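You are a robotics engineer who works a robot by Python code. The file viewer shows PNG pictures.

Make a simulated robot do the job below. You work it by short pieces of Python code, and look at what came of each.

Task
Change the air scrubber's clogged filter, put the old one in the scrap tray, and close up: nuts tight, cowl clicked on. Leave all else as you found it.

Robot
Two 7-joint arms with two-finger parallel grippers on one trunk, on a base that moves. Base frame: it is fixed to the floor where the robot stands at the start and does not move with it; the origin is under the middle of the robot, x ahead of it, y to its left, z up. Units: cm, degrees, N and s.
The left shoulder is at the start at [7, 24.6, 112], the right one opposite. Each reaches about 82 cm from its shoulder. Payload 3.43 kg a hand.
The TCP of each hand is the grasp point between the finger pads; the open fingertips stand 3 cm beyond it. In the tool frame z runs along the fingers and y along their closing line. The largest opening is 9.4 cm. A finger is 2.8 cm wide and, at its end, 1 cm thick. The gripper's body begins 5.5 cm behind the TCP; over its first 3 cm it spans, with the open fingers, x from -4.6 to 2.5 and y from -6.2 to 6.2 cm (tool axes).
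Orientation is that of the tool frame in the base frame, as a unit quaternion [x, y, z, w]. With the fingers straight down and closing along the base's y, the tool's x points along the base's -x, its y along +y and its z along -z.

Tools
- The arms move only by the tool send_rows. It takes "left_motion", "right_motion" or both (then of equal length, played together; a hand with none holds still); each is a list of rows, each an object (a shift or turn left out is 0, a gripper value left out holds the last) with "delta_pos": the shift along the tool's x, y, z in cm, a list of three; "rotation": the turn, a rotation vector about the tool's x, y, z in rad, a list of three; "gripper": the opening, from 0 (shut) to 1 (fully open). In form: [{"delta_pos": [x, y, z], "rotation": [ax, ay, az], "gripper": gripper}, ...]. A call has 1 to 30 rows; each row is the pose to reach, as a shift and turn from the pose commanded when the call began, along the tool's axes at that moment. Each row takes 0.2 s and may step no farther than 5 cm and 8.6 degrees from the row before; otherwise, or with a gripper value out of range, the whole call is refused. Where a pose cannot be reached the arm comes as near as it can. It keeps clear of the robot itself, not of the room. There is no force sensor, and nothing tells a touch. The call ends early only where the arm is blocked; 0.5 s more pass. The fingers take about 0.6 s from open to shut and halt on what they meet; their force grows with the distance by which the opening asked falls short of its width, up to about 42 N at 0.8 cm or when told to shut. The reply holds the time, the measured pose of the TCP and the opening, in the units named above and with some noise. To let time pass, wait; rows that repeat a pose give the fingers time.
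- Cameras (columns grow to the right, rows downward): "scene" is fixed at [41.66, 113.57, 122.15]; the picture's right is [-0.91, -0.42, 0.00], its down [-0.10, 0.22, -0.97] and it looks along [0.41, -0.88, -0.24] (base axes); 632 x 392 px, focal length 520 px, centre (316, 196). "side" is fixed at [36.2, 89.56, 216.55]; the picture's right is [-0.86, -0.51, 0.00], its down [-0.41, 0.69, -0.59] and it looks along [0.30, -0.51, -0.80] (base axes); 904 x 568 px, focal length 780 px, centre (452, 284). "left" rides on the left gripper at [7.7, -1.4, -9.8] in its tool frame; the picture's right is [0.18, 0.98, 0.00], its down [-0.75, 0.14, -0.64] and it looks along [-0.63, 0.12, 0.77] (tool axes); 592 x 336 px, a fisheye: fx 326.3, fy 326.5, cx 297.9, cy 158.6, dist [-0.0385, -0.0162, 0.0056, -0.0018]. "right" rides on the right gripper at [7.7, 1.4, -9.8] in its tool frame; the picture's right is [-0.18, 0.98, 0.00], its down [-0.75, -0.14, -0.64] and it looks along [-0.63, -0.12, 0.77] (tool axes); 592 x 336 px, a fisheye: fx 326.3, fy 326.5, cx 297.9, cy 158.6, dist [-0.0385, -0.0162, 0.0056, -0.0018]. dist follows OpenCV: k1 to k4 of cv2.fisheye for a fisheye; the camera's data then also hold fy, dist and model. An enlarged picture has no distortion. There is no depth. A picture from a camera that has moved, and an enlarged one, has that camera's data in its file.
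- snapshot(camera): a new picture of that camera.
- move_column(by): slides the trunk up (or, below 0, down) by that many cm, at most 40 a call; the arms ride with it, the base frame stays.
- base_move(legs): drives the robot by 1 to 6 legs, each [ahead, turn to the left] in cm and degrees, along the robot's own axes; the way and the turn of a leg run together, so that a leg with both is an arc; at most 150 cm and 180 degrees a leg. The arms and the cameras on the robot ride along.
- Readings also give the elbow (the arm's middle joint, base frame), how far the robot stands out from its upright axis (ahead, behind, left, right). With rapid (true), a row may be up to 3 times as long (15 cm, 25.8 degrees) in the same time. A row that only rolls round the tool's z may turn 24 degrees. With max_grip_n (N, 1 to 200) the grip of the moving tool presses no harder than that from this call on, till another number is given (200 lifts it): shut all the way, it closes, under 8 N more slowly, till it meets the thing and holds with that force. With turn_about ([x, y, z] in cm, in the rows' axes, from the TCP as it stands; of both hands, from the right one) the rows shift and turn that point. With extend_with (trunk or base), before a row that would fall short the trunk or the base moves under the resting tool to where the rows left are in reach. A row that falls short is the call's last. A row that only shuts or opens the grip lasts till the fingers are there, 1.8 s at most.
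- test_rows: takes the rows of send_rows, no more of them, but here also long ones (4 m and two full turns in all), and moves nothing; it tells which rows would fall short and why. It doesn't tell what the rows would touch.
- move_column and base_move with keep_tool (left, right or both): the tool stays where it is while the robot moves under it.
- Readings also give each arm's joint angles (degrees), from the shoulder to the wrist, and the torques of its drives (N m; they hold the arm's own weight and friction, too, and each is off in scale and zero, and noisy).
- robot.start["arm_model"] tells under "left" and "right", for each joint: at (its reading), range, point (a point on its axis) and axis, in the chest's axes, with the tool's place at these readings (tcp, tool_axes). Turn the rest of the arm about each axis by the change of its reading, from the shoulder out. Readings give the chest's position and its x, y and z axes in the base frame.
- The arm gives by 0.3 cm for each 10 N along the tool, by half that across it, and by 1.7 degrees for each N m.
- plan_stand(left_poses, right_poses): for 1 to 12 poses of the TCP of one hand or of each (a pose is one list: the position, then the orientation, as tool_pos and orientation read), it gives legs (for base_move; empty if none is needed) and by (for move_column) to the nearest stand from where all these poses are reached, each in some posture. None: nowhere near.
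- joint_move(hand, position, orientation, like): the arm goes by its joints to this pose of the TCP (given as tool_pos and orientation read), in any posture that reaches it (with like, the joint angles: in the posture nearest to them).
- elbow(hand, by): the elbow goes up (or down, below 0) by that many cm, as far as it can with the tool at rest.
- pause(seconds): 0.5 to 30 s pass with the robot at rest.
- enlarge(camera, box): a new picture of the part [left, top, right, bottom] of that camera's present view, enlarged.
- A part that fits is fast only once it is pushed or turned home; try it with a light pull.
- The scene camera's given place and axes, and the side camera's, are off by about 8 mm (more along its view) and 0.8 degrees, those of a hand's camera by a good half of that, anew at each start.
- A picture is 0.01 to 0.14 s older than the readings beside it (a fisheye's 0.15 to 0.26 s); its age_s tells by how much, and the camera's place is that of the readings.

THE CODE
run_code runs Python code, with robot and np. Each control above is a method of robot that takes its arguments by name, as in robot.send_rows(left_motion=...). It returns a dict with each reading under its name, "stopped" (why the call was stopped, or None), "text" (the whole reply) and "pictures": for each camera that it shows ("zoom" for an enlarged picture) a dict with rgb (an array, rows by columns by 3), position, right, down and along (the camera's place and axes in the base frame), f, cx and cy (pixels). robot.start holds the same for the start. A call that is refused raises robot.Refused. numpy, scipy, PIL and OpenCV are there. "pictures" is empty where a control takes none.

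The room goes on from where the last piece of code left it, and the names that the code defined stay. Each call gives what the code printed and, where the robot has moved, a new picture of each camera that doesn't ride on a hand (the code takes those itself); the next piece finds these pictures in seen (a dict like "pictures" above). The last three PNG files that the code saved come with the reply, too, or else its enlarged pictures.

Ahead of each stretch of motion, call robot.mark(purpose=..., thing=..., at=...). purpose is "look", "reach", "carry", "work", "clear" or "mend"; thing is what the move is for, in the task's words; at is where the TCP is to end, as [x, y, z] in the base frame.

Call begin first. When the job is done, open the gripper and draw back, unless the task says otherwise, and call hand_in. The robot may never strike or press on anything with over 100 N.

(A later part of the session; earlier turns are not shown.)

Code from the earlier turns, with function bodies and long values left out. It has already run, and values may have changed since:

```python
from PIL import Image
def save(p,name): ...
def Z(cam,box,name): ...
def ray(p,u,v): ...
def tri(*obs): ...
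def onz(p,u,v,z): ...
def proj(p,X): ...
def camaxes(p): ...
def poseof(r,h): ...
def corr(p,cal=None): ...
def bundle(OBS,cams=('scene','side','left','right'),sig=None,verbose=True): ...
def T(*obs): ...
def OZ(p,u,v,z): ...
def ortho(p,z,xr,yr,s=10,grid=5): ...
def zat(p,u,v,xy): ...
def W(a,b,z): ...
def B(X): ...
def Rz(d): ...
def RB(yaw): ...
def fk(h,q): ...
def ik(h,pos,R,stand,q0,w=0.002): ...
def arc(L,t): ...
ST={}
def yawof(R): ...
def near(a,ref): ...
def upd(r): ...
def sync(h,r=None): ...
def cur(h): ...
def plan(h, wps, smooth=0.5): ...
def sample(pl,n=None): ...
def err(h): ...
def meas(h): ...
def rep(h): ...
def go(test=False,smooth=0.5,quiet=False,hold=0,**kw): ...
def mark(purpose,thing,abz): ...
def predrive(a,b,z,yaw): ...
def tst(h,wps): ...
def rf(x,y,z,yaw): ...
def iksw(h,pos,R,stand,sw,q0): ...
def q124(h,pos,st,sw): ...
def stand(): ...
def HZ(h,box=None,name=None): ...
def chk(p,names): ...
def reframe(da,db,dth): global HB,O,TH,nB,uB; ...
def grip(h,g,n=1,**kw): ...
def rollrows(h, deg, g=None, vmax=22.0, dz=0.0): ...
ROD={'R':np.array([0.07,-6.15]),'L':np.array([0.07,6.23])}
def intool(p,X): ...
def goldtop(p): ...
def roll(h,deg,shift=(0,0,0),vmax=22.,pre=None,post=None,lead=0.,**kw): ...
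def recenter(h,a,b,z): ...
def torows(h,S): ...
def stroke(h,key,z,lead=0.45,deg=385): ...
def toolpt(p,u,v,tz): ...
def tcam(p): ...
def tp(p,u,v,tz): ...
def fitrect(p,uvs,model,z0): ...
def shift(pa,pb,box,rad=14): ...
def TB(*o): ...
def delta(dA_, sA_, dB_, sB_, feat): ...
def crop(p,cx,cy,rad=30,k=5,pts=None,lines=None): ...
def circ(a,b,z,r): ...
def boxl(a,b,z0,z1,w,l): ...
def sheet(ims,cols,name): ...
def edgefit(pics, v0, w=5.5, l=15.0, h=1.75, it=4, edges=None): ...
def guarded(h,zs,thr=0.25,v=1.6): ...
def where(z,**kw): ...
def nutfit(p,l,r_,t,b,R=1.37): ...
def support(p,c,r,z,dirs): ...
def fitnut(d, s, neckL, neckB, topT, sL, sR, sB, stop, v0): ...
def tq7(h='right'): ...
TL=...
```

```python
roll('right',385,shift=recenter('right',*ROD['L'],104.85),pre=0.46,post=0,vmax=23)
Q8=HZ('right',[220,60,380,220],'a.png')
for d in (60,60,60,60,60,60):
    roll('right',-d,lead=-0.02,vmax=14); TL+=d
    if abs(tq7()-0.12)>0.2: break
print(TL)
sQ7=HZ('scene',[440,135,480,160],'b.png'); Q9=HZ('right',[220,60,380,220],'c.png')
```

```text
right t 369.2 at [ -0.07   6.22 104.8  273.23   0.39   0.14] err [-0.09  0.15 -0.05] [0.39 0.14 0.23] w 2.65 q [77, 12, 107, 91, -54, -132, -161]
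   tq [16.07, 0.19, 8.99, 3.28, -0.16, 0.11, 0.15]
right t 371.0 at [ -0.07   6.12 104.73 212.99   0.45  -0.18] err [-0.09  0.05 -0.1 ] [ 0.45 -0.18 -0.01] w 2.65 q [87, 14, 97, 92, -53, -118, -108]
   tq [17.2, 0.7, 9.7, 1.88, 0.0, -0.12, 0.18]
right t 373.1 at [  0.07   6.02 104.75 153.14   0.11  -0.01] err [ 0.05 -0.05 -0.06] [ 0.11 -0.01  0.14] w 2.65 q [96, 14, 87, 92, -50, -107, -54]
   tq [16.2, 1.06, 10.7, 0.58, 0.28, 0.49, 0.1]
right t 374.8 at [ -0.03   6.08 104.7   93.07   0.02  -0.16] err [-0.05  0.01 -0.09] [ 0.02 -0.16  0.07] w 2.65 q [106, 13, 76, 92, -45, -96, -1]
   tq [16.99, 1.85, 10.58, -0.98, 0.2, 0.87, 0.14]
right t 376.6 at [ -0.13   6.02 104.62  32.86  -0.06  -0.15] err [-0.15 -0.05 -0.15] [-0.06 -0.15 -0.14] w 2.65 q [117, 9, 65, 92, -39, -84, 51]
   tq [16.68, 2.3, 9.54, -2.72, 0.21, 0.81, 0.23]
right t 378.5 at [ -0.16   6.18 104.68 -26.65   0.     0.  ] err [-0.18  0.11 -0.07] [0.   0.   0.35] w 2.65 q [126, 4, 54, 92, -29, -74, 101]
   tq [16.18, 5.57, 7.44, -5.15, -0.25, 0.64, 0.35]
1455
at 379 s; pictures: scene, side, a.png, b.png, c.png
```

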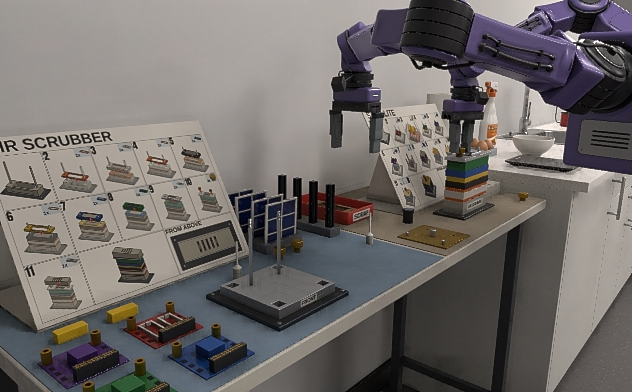

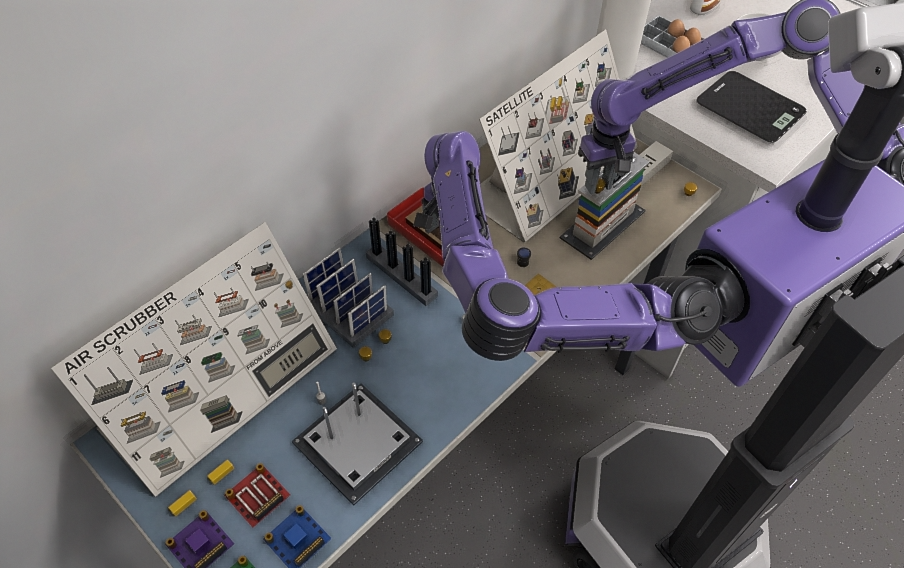

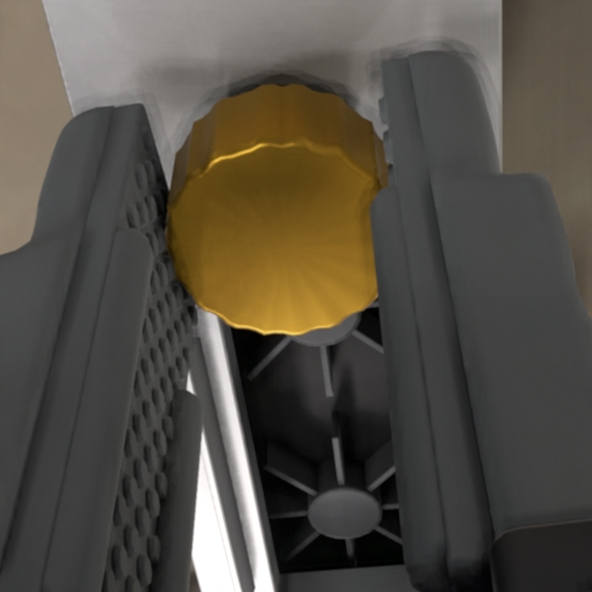

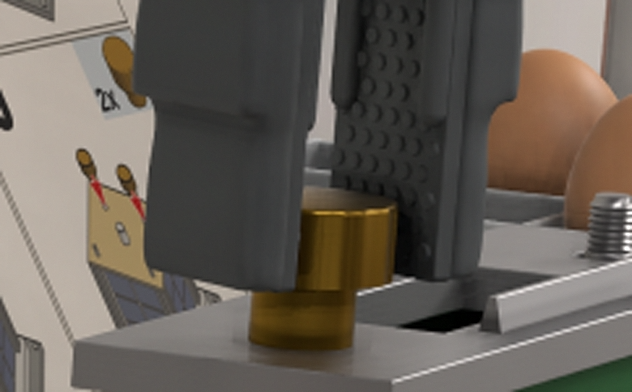

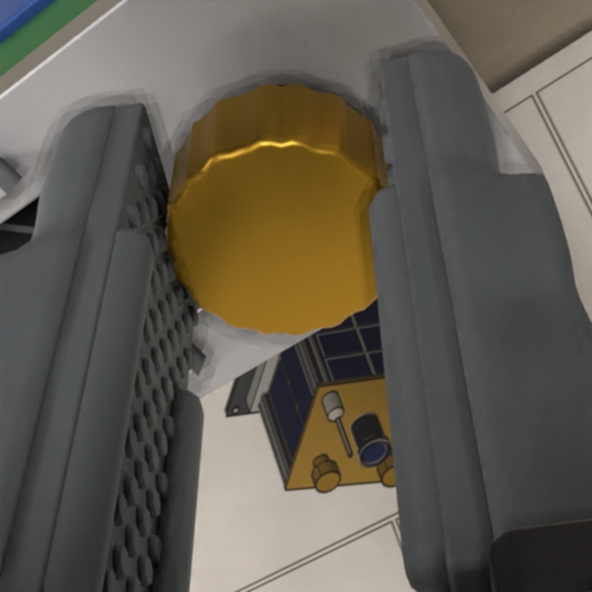

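```python
for d in (15,15,15):
    roll('right',-d,vmax=8); TL+=d
    if abs(tq7()-0.12)>0.6: break
print(TL)
sQ8=HZ('scene',[440,135,480,160],'b.png'); Q10=HZ('right',[220,60,380,220],'c.png')
```

```text
right t 379.8 at [ -0.15   6.18 104.68 -41.59   0.17   0.2 ] err [-0.17  0.11 -0.07] [0.17 0.19 0.41] w 2.65 q [129, 1, 51, 92, -25, -71, 112]
   tq [16.66, 5.96, 5.2, -5.72, -0.31, 0.16, 0.4]
right t 380.8 at [ -0.12   6.19 104.67 -56.43   0.19   0.17] err [-0.14  0.12 -0.08] [0.19 0.17 0.57] w 2.65 q [131, 0, 48, 92, -21, -69, 124]
   tq [16.67, 6.62, 4.79, -5.81, -0.3, 0.19, 0.4]
right t 381.9 at [ -0.19   6.1  104.72 -71.28  -0.1    0.05] err [-0.21  0.03 -0.03] [-0.1   0.06  0.72] w 2.65 q [134, -3, 45, 92, -17, -66, 135]
   tq [14.71, 5.79, 4.62, -5.06, 0.26, 0.41, 0.42]
1500
at 382 s; pictures: scene, side, b.png, c.png
```

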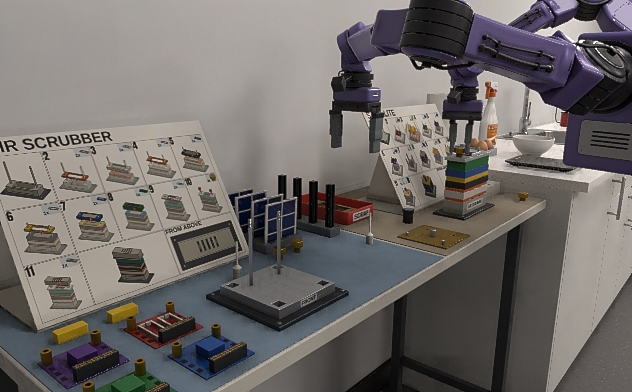

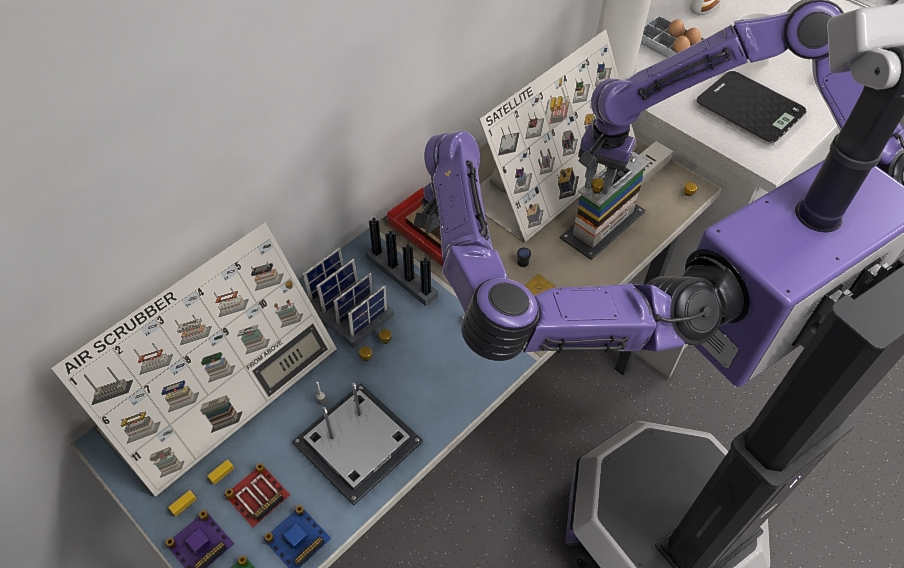

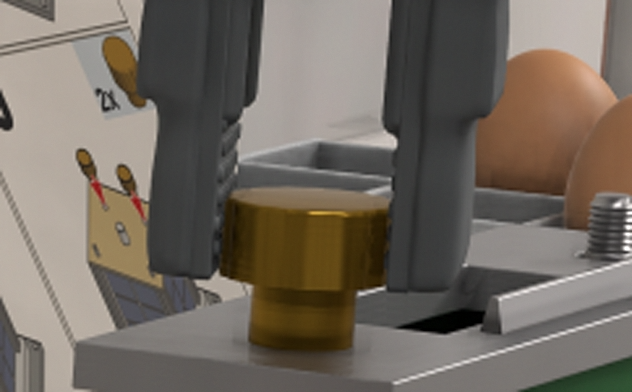

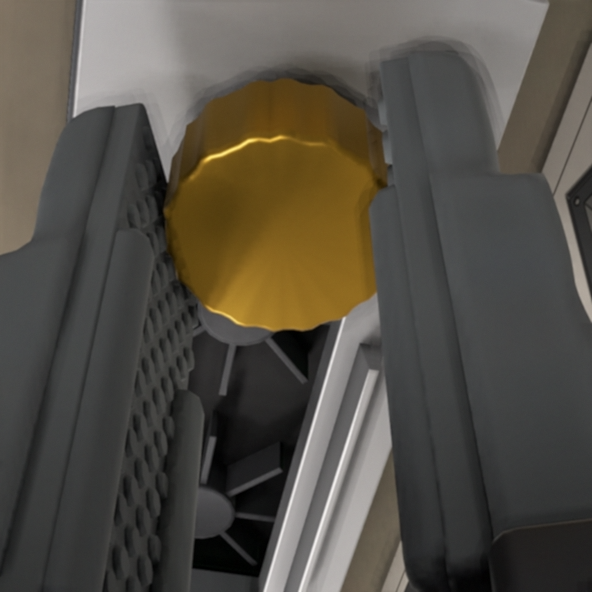

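```python
dK1=HZ('side',[585,172,615,197])
roll('right',-9,vmax=5); TL+=9
r=robot.pause(seconds=0.5); upd(r); print(ST['right_joint torques'])
sQ9=HZ('scene',[440,135,480,160]); Q11=HZ('right',[220,60,380,220]); dK2=HZ('side',[585,172,615,197])
def cr(p,box,k): im=Image.fromarray(np.asarray(p['rgb']).astype('uint8')).crop(box); return im.resize((im.width*k,im.height*k),Image.BICUBIC)
sheet([cr(p,(150,60,400,345),2) for p in (Q9,Q10,Q11)],3,'a.png')
sheet([cr(p,(210,175,410,355),2) for p in (sQ7,sQ8,sQ9)],3,'b.png')
sheet([cr(p,(150,50,750,550),1) for p in (dK1,dK2)],2,'c.png')
```

```text
right t 383.1 at [ -0.18   6.1  104.72 -80.36   0.     0.  ] err [-0.2   0.03 -0.03] [0.   0.   0.64] w 2.65 q [135, -4, 44, 92, -15, -66, 143]
   tq [14.52, 5.78, 3.83, -4.63, 0.16, 0.37, 0.48]
[14.46, 5.98, 4.16, -4.7, 0.09, 0.18, 0.42]
at 384 s; pictures: scene, side, a.png, b.png, c.png
```

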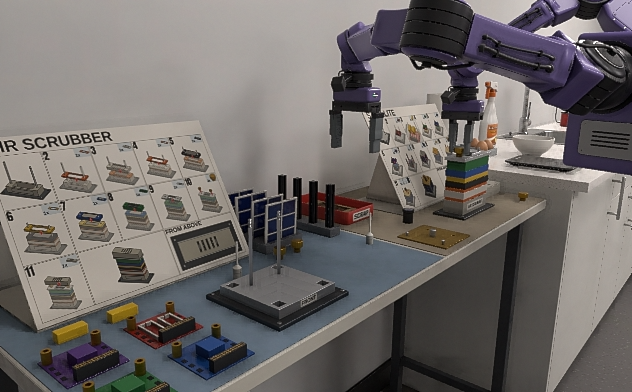

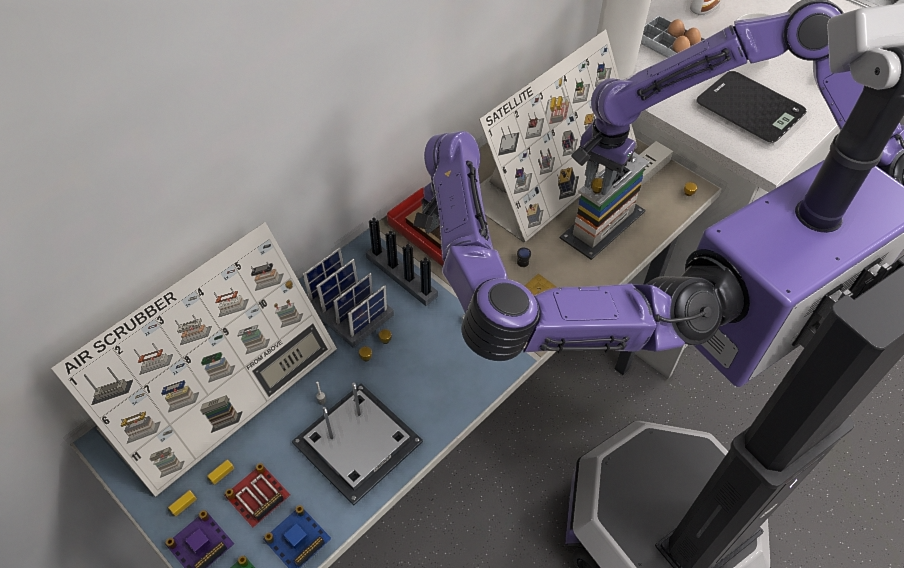

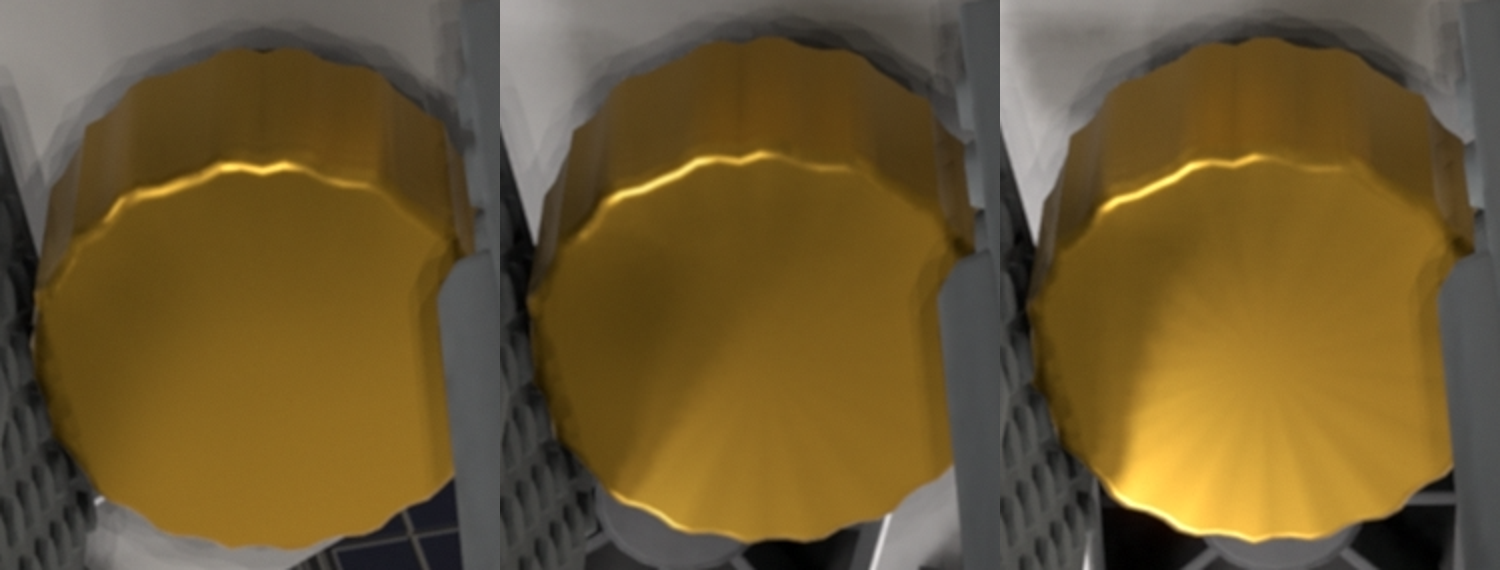

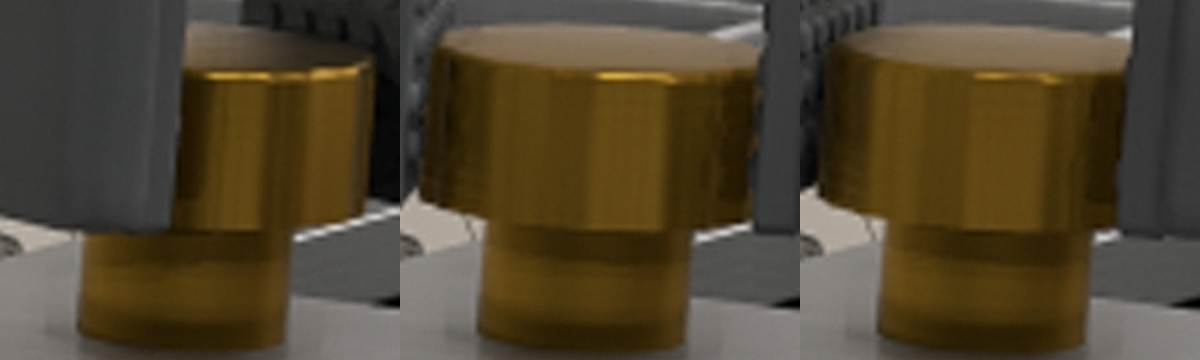

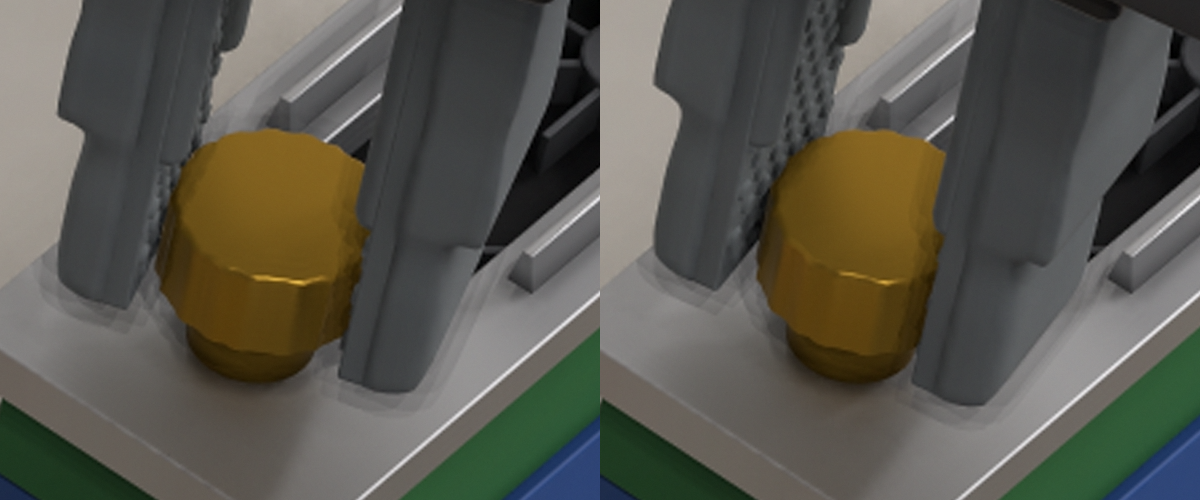

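```python
for d in (15,15):
    roll('right',-d,vmax=8); TL+=d
    if abs(tq7()-0.12)>0.65: break
r=robot.pause(seconds=0.5); upd(r); print(TL,ST['right_joint torques'])
sQ10=HZ('scene',[440,135,480,160]); Q12=HZ('right',[220,60,380,220]); dK3=HZ('side',[585,172,615,197])
sheet([cr(p,(150,60,400,345),2) for p in (Q10,Q11,Q12)],3,'a.png')
sheet([cr(p,(210,175,410,355),2) for p in (sQ8,sQ9,sQ10)],3,'b.png')
```

```text
right t 384.6 at [ -0.17   6.1  104.72 -95.12   0.25  -0.06] err [-0.19  0.03 -0.03] [ 0.25 -0.06  0.88] w 2.65 q [138, -7, 41, 92, -10, -63, 153]
   tq [13.96, 6.21, 2.96, -4.26, 0.33, 0.06, 0.53]
right t 385.7 at [  -0.17    6.07  104.72 -109.95    0.23   -0.26] err [-0.19  0.   -0.03] [ 0.23 -0.26  1.05] w 2.65 q [140, -9, 39, 92, -6, -62, 165]
   tq [14.58, 6.98, 2.39, -5.1, 0.29, -0.06, 0.57]
1539 [14.67, 7.28, 2.58, -5.27, 0.16, -0.4, 0.46]
at 386 s; pictures: scene, side, a.png, b.png
```

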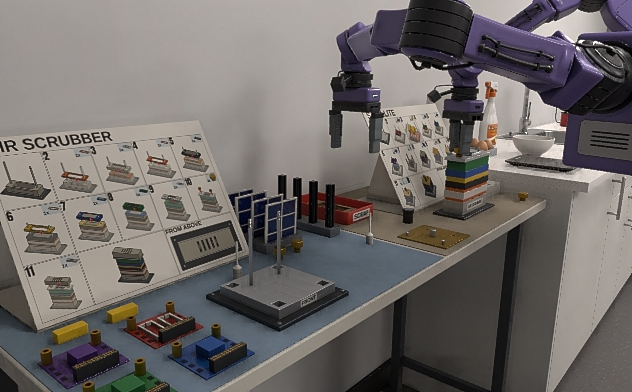

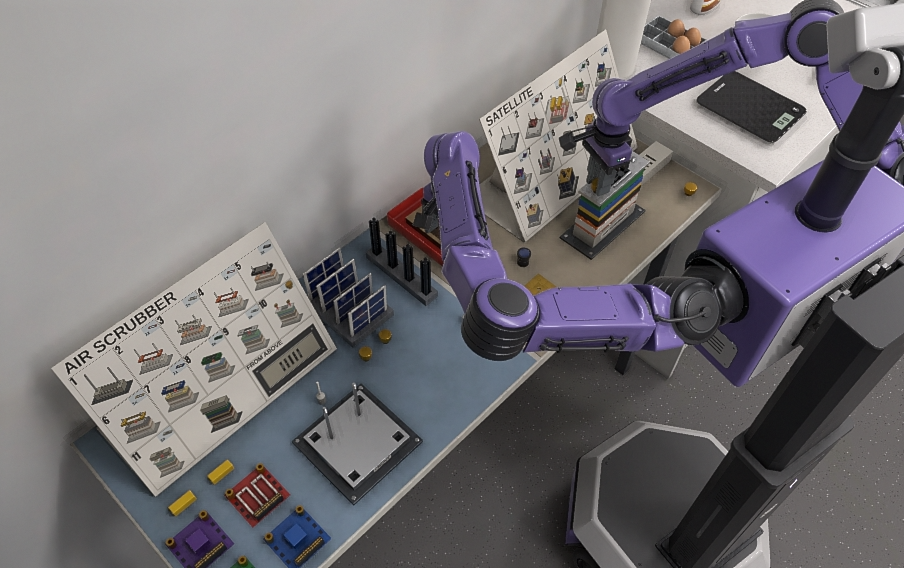

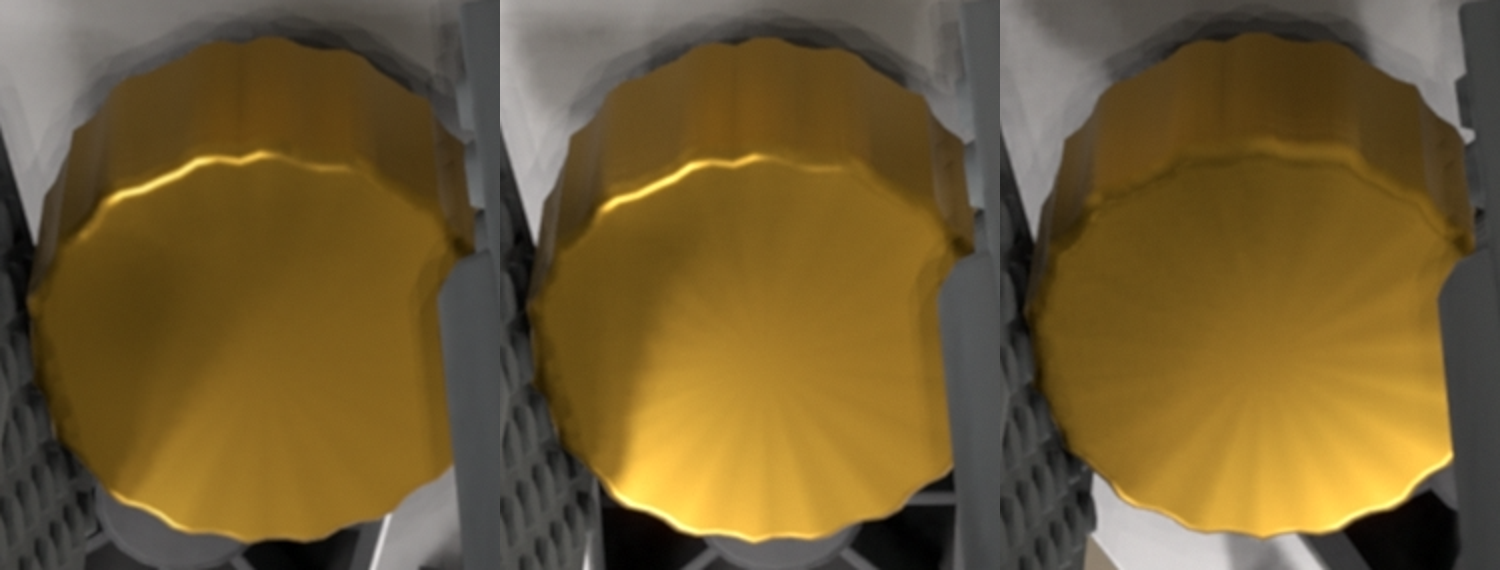

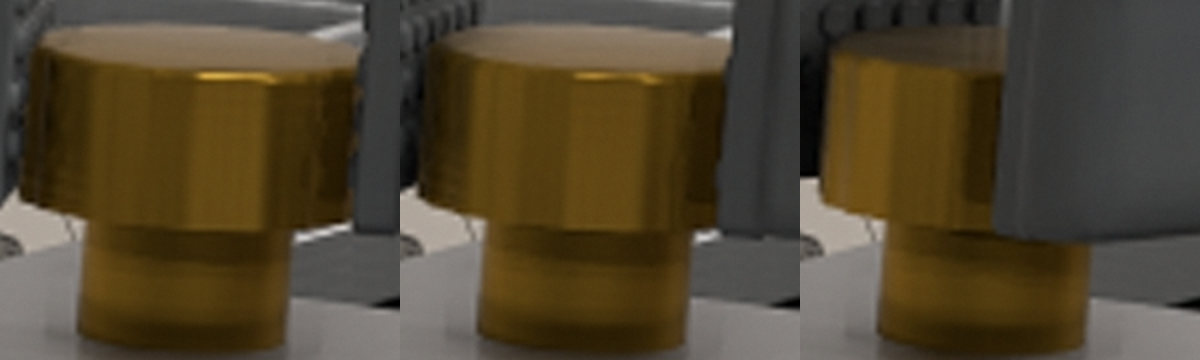

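```python
mark('clear','left nut',(0,6.07,108))
grip('right',0.46)
wp=[(0,6.07,108,-105,None,8),(-8,-20,107.5,-20,None,14,42),(-8.5,-22,92,60,None,12,42),(-8.5,-22,89.4,60,None,4)]
r=go(test=True,right=wp); assert 'every row' in r['text']
mark('reach','right nut',(-8.5,-22,89.3))
go(right=wp,smooth=0.6,hold=2)
U0=HZ('right',[220,60,380,220],'a.png'); HZ('scene',[420,135,525,200],'b.png'); HZ('side',[565,145,665,245],'c.png');
```

```text
right t 387.0 at [   0.02    6.11  104.72 -110.77    0.15   -0.17] err [-0.    0.04 -0.03] [ 0.15 -0.17  0.23] w 4.35 q [140, -9, 39, 92, -6, -62, 165]
   tq [13.34, 6.5, 2.9, -5.19, -0.03, -0.02, 0.16]
28 rows; every row is in reach
right t 393.0 at [ -8.5  -21.88  89.15  60.11   0.21  -0.27] err [-0.    0.12 -0.25] [ 0.21 -0.27  0.11] w 4.35 q [114, 54, 38, 115, -72, -65, 0]
at 393 s; pictures: scene, side, a.png, b.png, c.png
```

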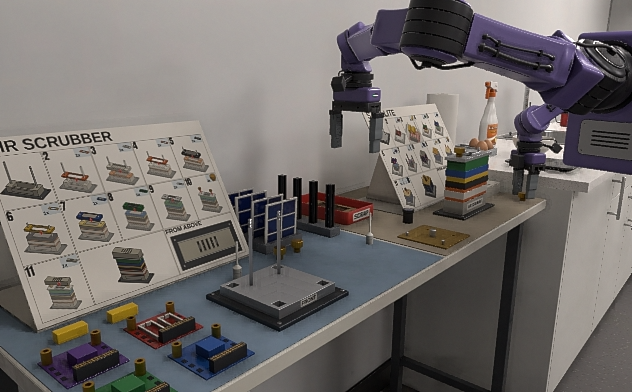

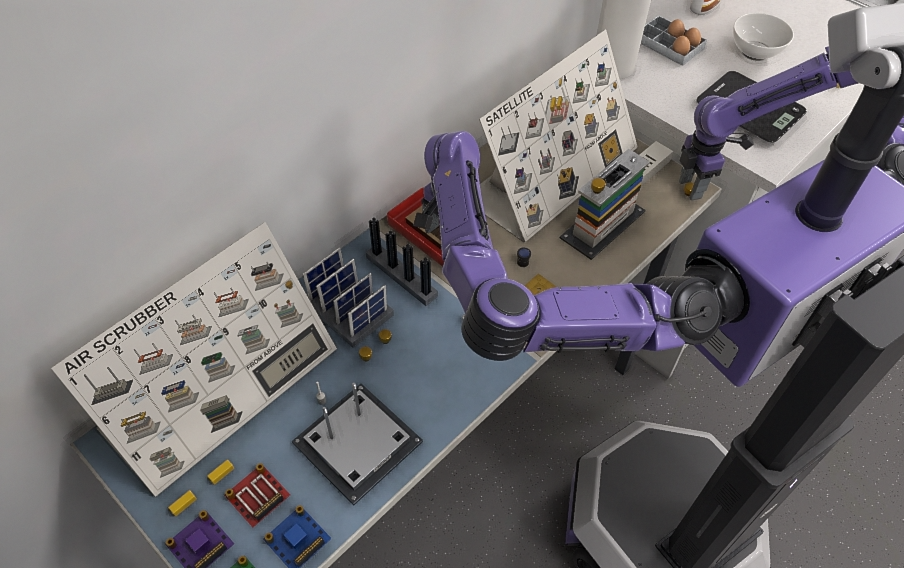

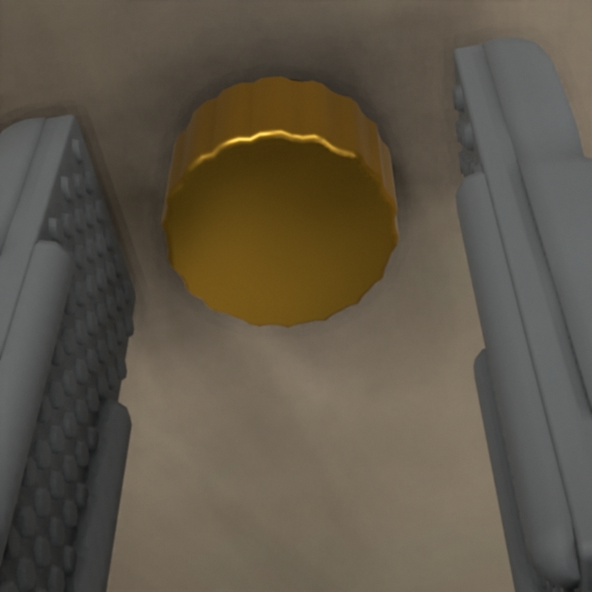

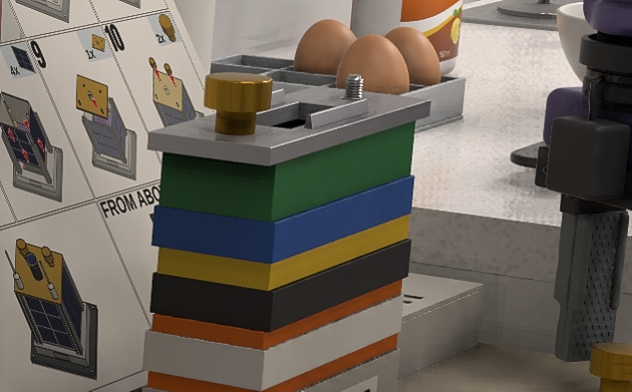

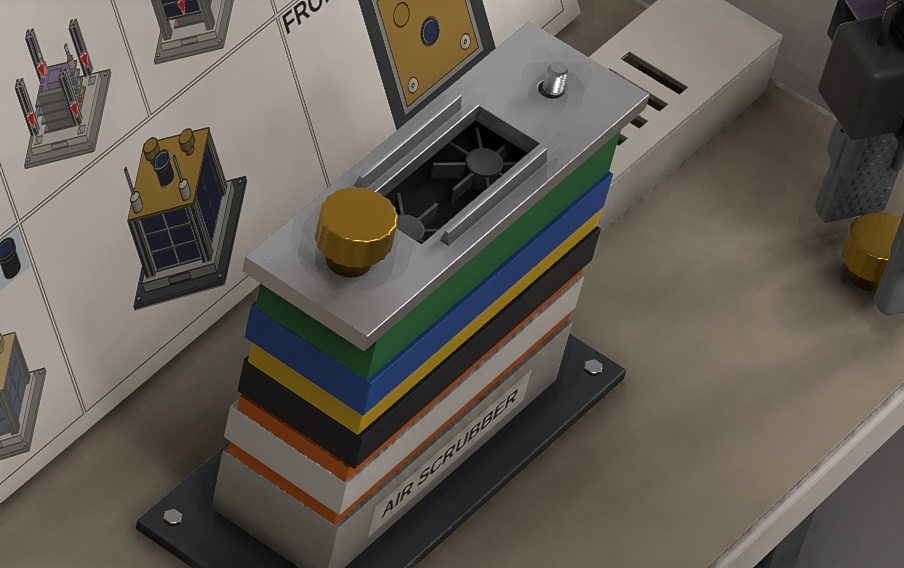

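```python
grip('right',0,n=1,max_grip_n=40)
wp=[(None,None,93,60,None,8),(-8.5,-21,107.8,150,None,12,42),(0,-6.26,107.8,252,None,12,42),(0,-6.26,106.5,255,None,4)]
r=go(test=True,right=wp); assert 'every row' in r['text']
mark('carry','right nut',(0,-6.26,105.3))
go(right=wp,smooth=0.6,hold=4)
U2=HZ('right',[220,20,380,180],'a.png'); dU=HZ('side',[610,135,660,170],'c.png'); sU=HZ('scene',[460,130,500,155],'b.png')
```

```text
right t 393.6 at [ -8.49 -21.88  89.14  60.11   0.21  -0.27] err [ 0.01  0.12 -0.26] [ 0.21 -0.27  0.11] w 2.62 q [114, 54, 38, 115, -72, -65, 0]
   tq [12.85, -1.83, 7.43, 0.74, -0.15, 0.04, 0.12]
30 rows; every row is in reach
right t 401.0 at [ -0.08  -6.28 106.45 254.87   0.4   -0.08] err [-0.08 -0.02 -0.05] [ 0.4  -0.08 -0.13] w 2.62 q [105, 34, 79, 100, -46, -102, -170]
at 401 s; pictures: scene, side, a.png, c.png, b.png
```

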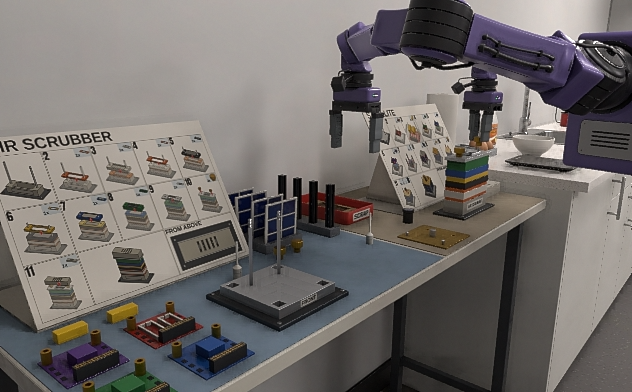

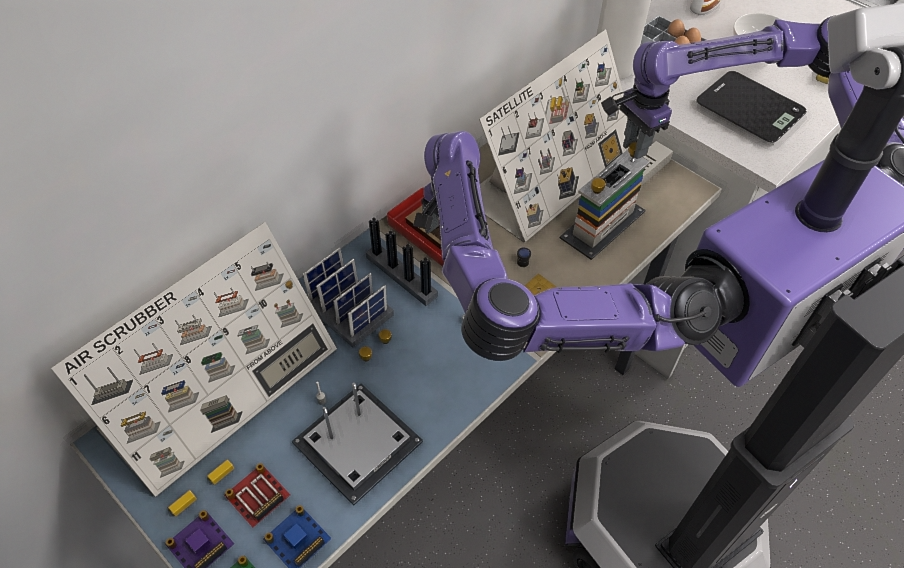

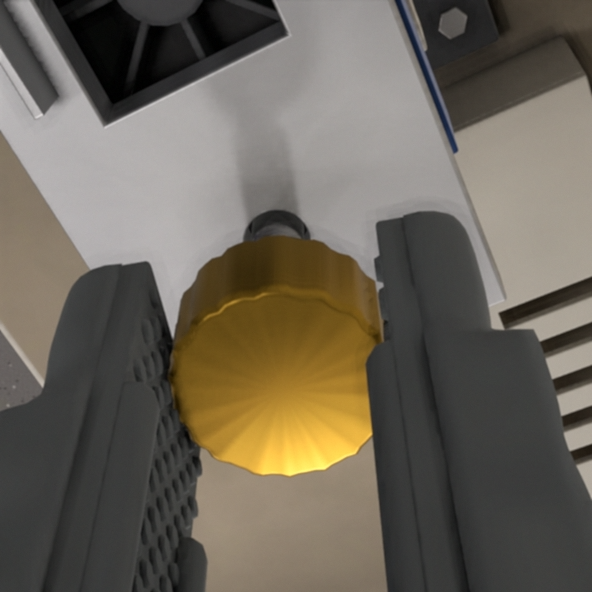

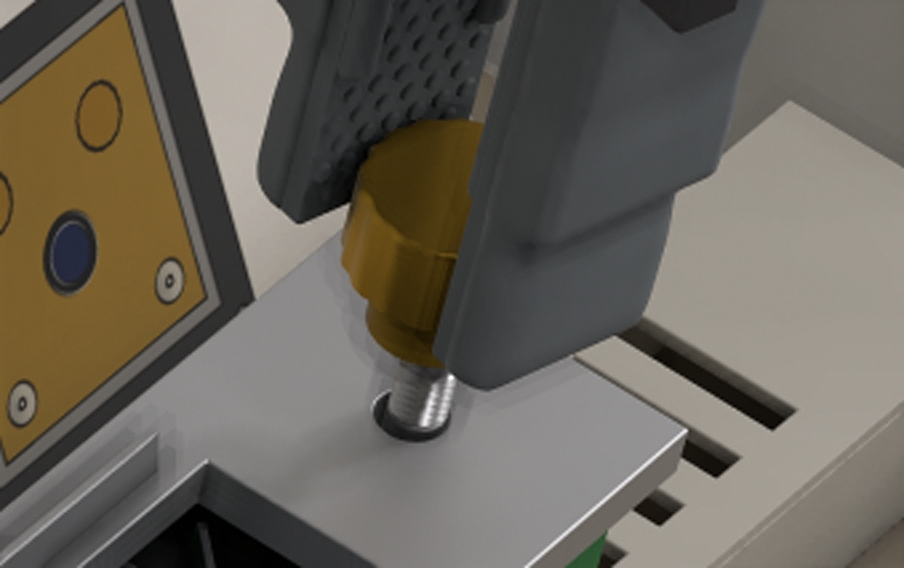

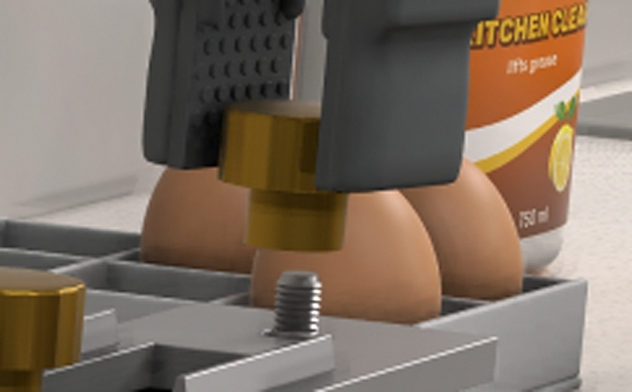

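```python
v,e=fitnut(dU,sU,366,367,120,245,343,251,100,(0,-6.2,102.4)); print(v,e)
RL=[circ(0.04,-6.23,101.88,0.3),circ(0.04,-6.23,100.9,0.4),circ(v[0],v[1],v[2],v[3]),circ(v[0],v[1],v[2]+v[4],1.37)]
sheet([crop(dU,420,280,rad=180,k=2,lines=RL),crop(sU,300,200,rad=180,k=2,lines=RL)],2,'a.png')
```

```text
[  0.17  -6.18 102.43   0.83   2.34] [ 0.6  0.7 -0.5 -0.5 -0.3 -0.6  0.5]
at 401 s; pictures: a.png
```

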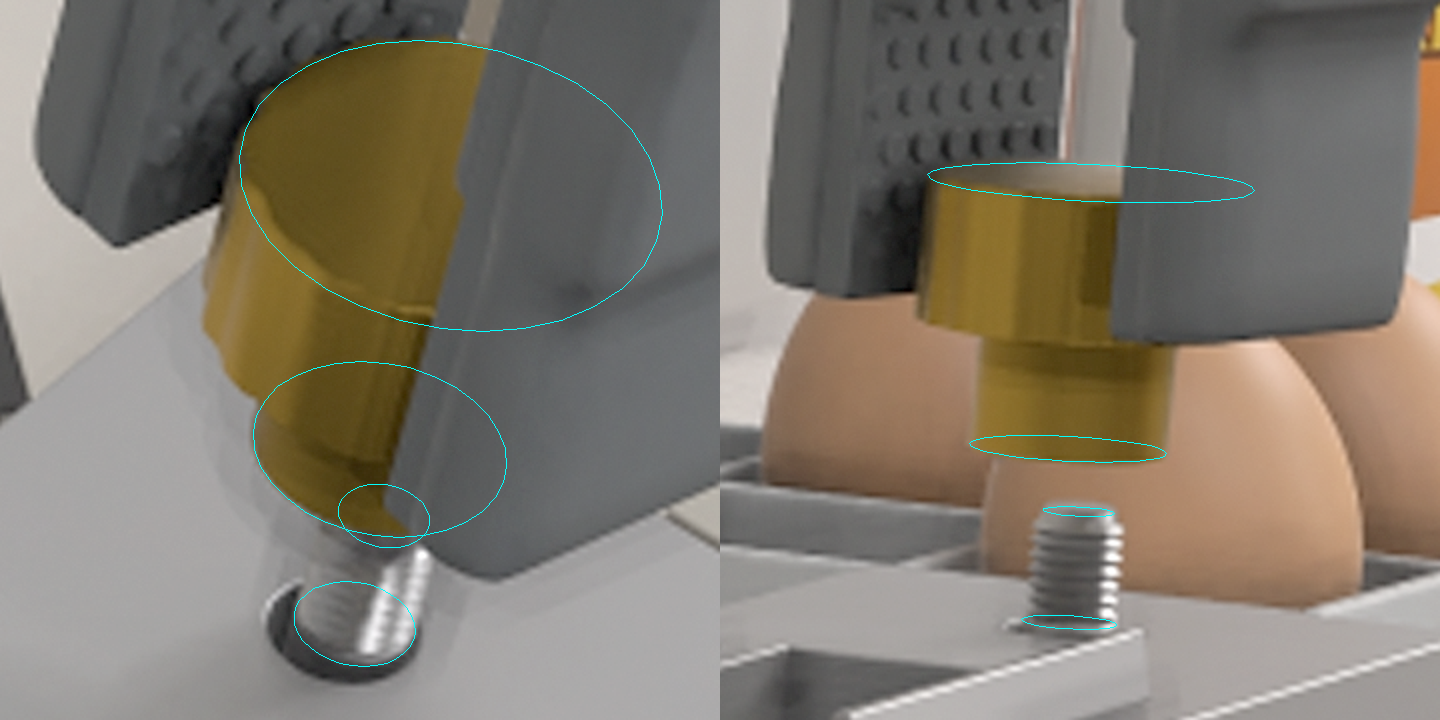

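```python
go(right=[(-0.12,-6.31,106.35,None,None,0.8),(None,None,105.3,None,None,1.2)],smooth=0.3,hold=1); print('   tq',ST['right_joint torques'])
sU2=HZ('scene',[460,130,500,155],'b.png'); dU2=HZ('side',[610,135,660,170],'c.png'); s=shift(sU,sU2,(150,120,345,200),rad=90); print(s, s[1]/58.5)
```

```text
right t 402.9 at [ -0.01  -6.44 105.32 254.77   0.32  -0.17] err [ 0.11 -0.13  0.02] [ 0.32 -0.16 -0.23] w 2.62 q [104, 34, 78, 101, -48, -101, -170]
   tq [14.77, 1.42, 8.82, -0.11, 0.19, -0.06, 0.04]
[ 3.24 61.15  0.84] 1.0452991452991454
at 403 s; pictures: scene, side, b.png, c.png
```

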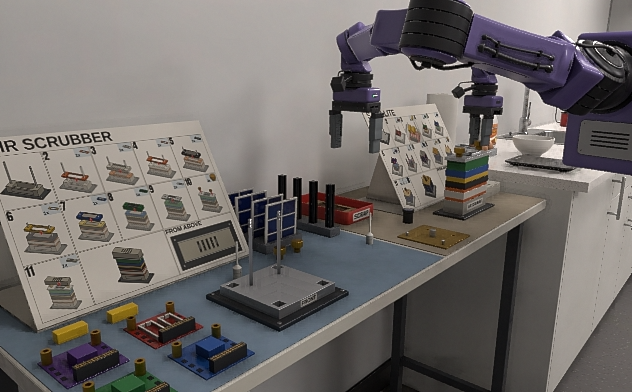

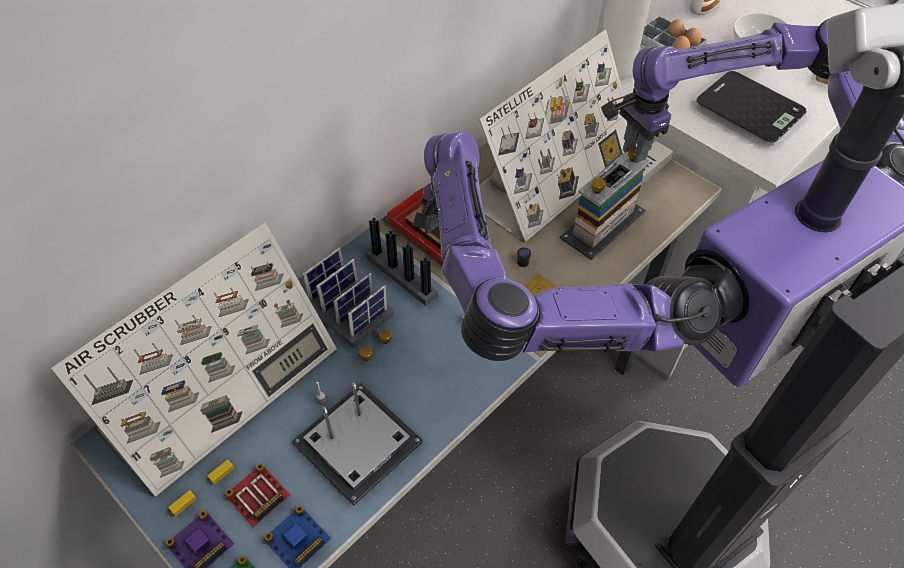

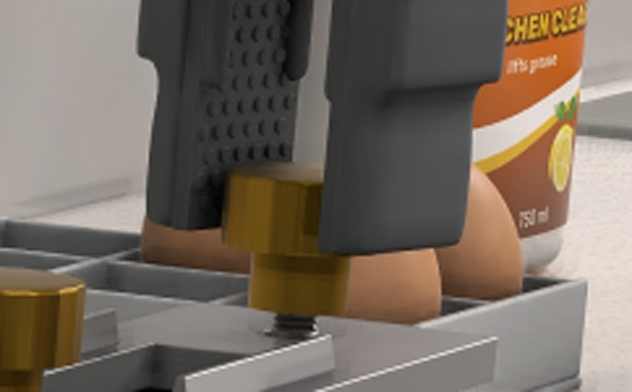

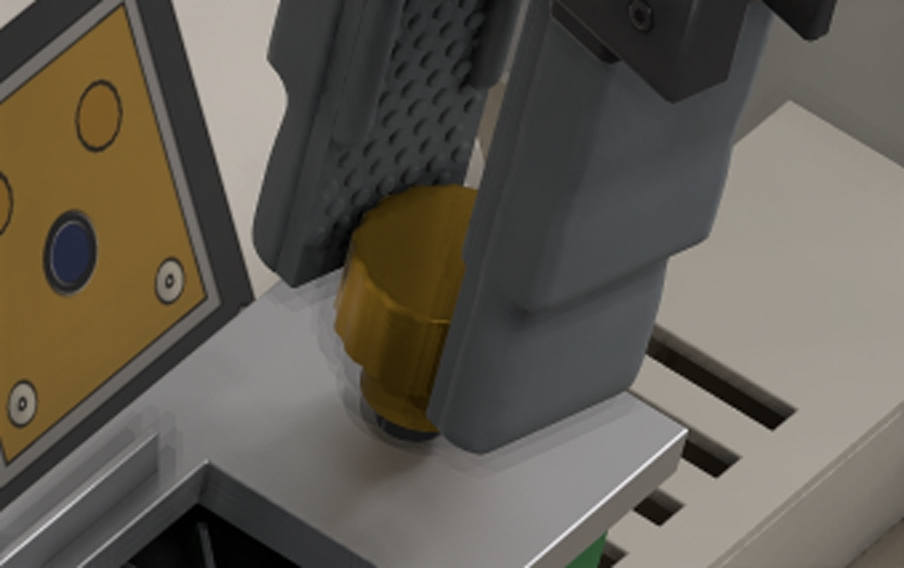

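```python
mark('work','right nut',(0,-6.3,104.7))
roll('right',-390,shift=(0.05,0,-0.17),lead=-0.14,vmax=18); TR=390
sU3=HZ('scene',[460,130,500,155],'b.png'); U3=HZ('right',[220,60,380,220],'a.png')
print(shift(sU2,sU3,(240,275,350,322),rad=20))
```

```text
right t 408.3 at [   0.05   -6.3   105.15 -134.69   -0.04   -0.16] err [0.12 0.01 0.16] [-0.04 -0.16  0.31] w 2.62 q [152, -15, 14, 101, 23, -56, 152]
   tq [11.38, 4.93, -0.83, -4.15, 0.01, 0.06, 0.15]
[-1.31  6.62  0.92]
at 408 s; pictures: scene, side, b.png, a.png
```

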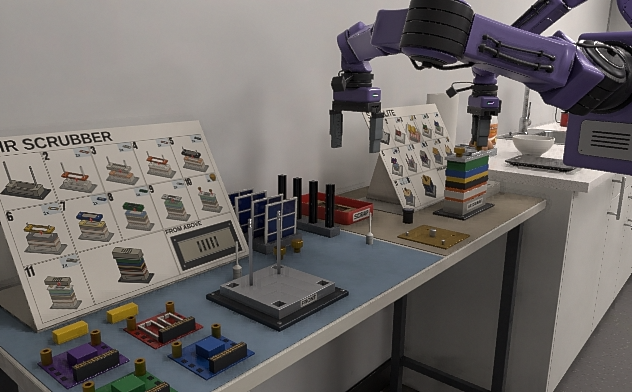

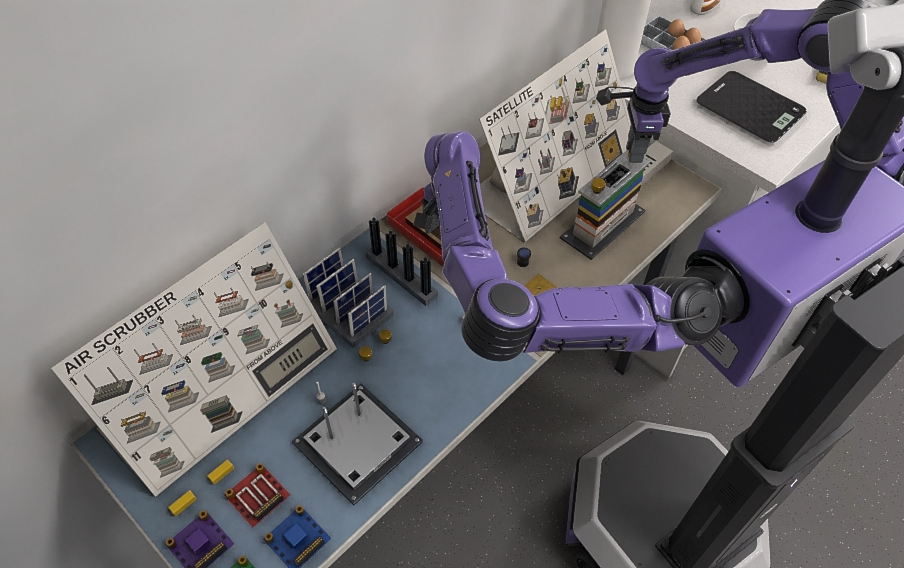

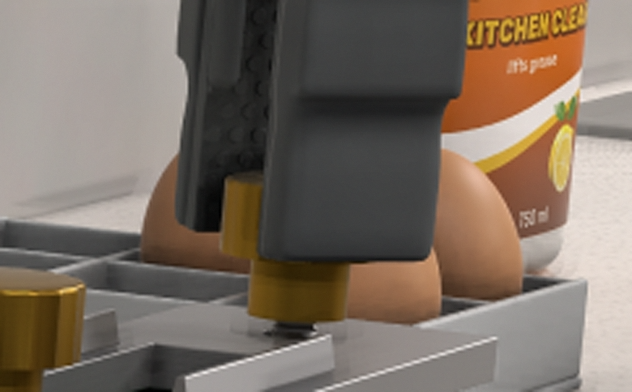

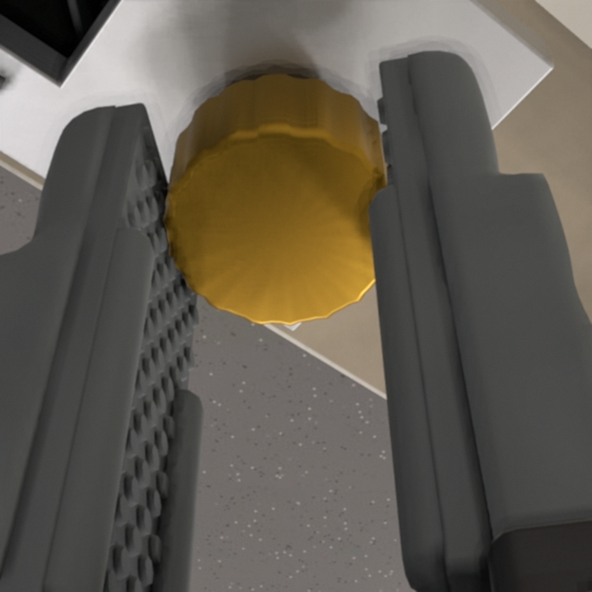

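```python
ROD['R']=np.array([-0.04,-6.3])
for z in (105.05,104.95):
    roll('right',385,shift=recenter('right',*ROD['R'],z),pre=0.46,post=0,vmax=23)
    roll('right',-385,lead=-0.14,vmax=20); TR+=385
    assert tq7()<0.4
roll('right',385,shift=recenter('right',*ROD['R'],104.88),pre=0.46,post=0,vmax=23)
U4=HZ('right',[220,60,380,220])
for d in (220,70,45,25,25):
    roll('right',-d,lead=-0.125*d/360,vmax=16 if d>100 else 10); TR+=d
    if tq7()>0.53: break
r=robot.pause(seconds=0.5); upd(r); print(TR,ST['right_joint torques'])
sU4=HZ('scene',[460,130,500,155],'b.png'); U5=HZ('right',[220,60,380,220]); sheet([cr(p,(150,60,400,345),2) for p in (U4,U5)],2,'a.png')
```

```text
right t 413.8 at [ -0.1   -6.27 105.02 250.05   0.16  -0.01] err [-0.06  0.03 -0.03] [ 0.16 -0.01  0.05] w 2.63 q [99, 34, 84, 101, -50, -106, -162]
   tq [14.91, -0.23, 9.42, 0.72, 0.35, 0.41, 0.19]
right t 418.5 at [  -0.06   -6.31  104.82 -135.16    0.27   -0.24] err [-0.02 -0.01 -0.09] [ 0.27 -0.24 -0.16] w 2.63 q [151, -15, 15, 101, 22, -55, 153]
   tq [13.37, 5.23, 0.47, -4.83, 0.36, -0.05, 0.14]
right t 424.3 at [ -0.05  -6.29 104.81 250.31   0.08   0.08] err [-0.01  0.01 -0.14] [0.09 0.08 0.31] w 2.63 q [98, 34, 84, 101, -50, -106, -162]
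   tq [15.86, 0.64, 9.32, 0.33, -0.12, 0.07, 0.09]
right t 429.1 at [  -0.06   -6.39  104.65 -135.16    0.17   -0.3 ] err [-0.02 -0.09 -0.16] [ 0.17 -0.3  -0.16] w 2.63 q [151, -14, 15, 101, 21, -54, 153]
   tq [12.66, 5.21, -0.48, -3.91, 0.08, -0.42, 0.13]
right t 434.7 at [ -0.07  -6.29 104.75 250.15   0.33   0.15] err [-0.03  0.01 -0.13] [0.33 0.15 0.15] w 2.63 q [98, 35, 85, 101, -50, -106, -162]
   tq [15.96, 1.34, 9.52, 0.1, -0.32, 0.07, 0.12]
right t 438.3 at [ -0.06  -6.35 104.8   29.97   0.04  -0.11] err [-0.02 -0.05 -0.  ] [ 0.04 -0.11 -0.03] w 2.63 q [133, 18, 43, 101, -30, -70, 31]
   tq [14.89, 1.04, 6.9, -3.05, 0.28, 0.62, 0.19]
right t 440.7 at [ -0.05  -6.31 104.78 -39.39  -0.03  -0.11] err [-0.01 -0.01  0.  ] [-0.03 -0.11  0.61] w 2.63 q [142, 6, 30, 101, -13, -59, 84]
   tq [14.8, 3.17, 3.56, -4.5, 0.14, 0.39, 0.32]
right t 442.3 at [ -0.02  -6.3  104.77 -84.34   0.32   0.06] err [0.02 0.   0.01] [0.32 0.05 0.66] w 2.63 q [147, -3, 22, 101, 3, -56, 116]
   tq [14.27, 4.23, 1.52, -5.19, 0.28, 0.37, 0.42]
right t 443.7 at [  -0.06   -6.2   104.68 -109.44    0.41    0.06] err [-0.02  0.1  -0.07] [0.41 0.06 0.56] w 2.62 q [149, -9, 18, 101, 12, -55, 134]
   tq [13.8, 4.81, -0.13, -4.92, 0.24, 0.13, 0.51]
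right t 445.2 at [  -0.04   -6.22  104.68 -134.21    0.37   -0.18] err [-0.    0.08 -0.07] [ 0.37 -0.19  0.79] w 2.63 q [150, -14, 15, 101, 20, -54, 153]
   tq [13.52, 6.14, -0.8, -4.4, 0.35, 0.33, 0.53]
1545 [13.5, 5.64, -0.76, -4.72, 0.22, 0.34, 0.56]
at 446 s; pictures: scene, side, b.png, a.png
```

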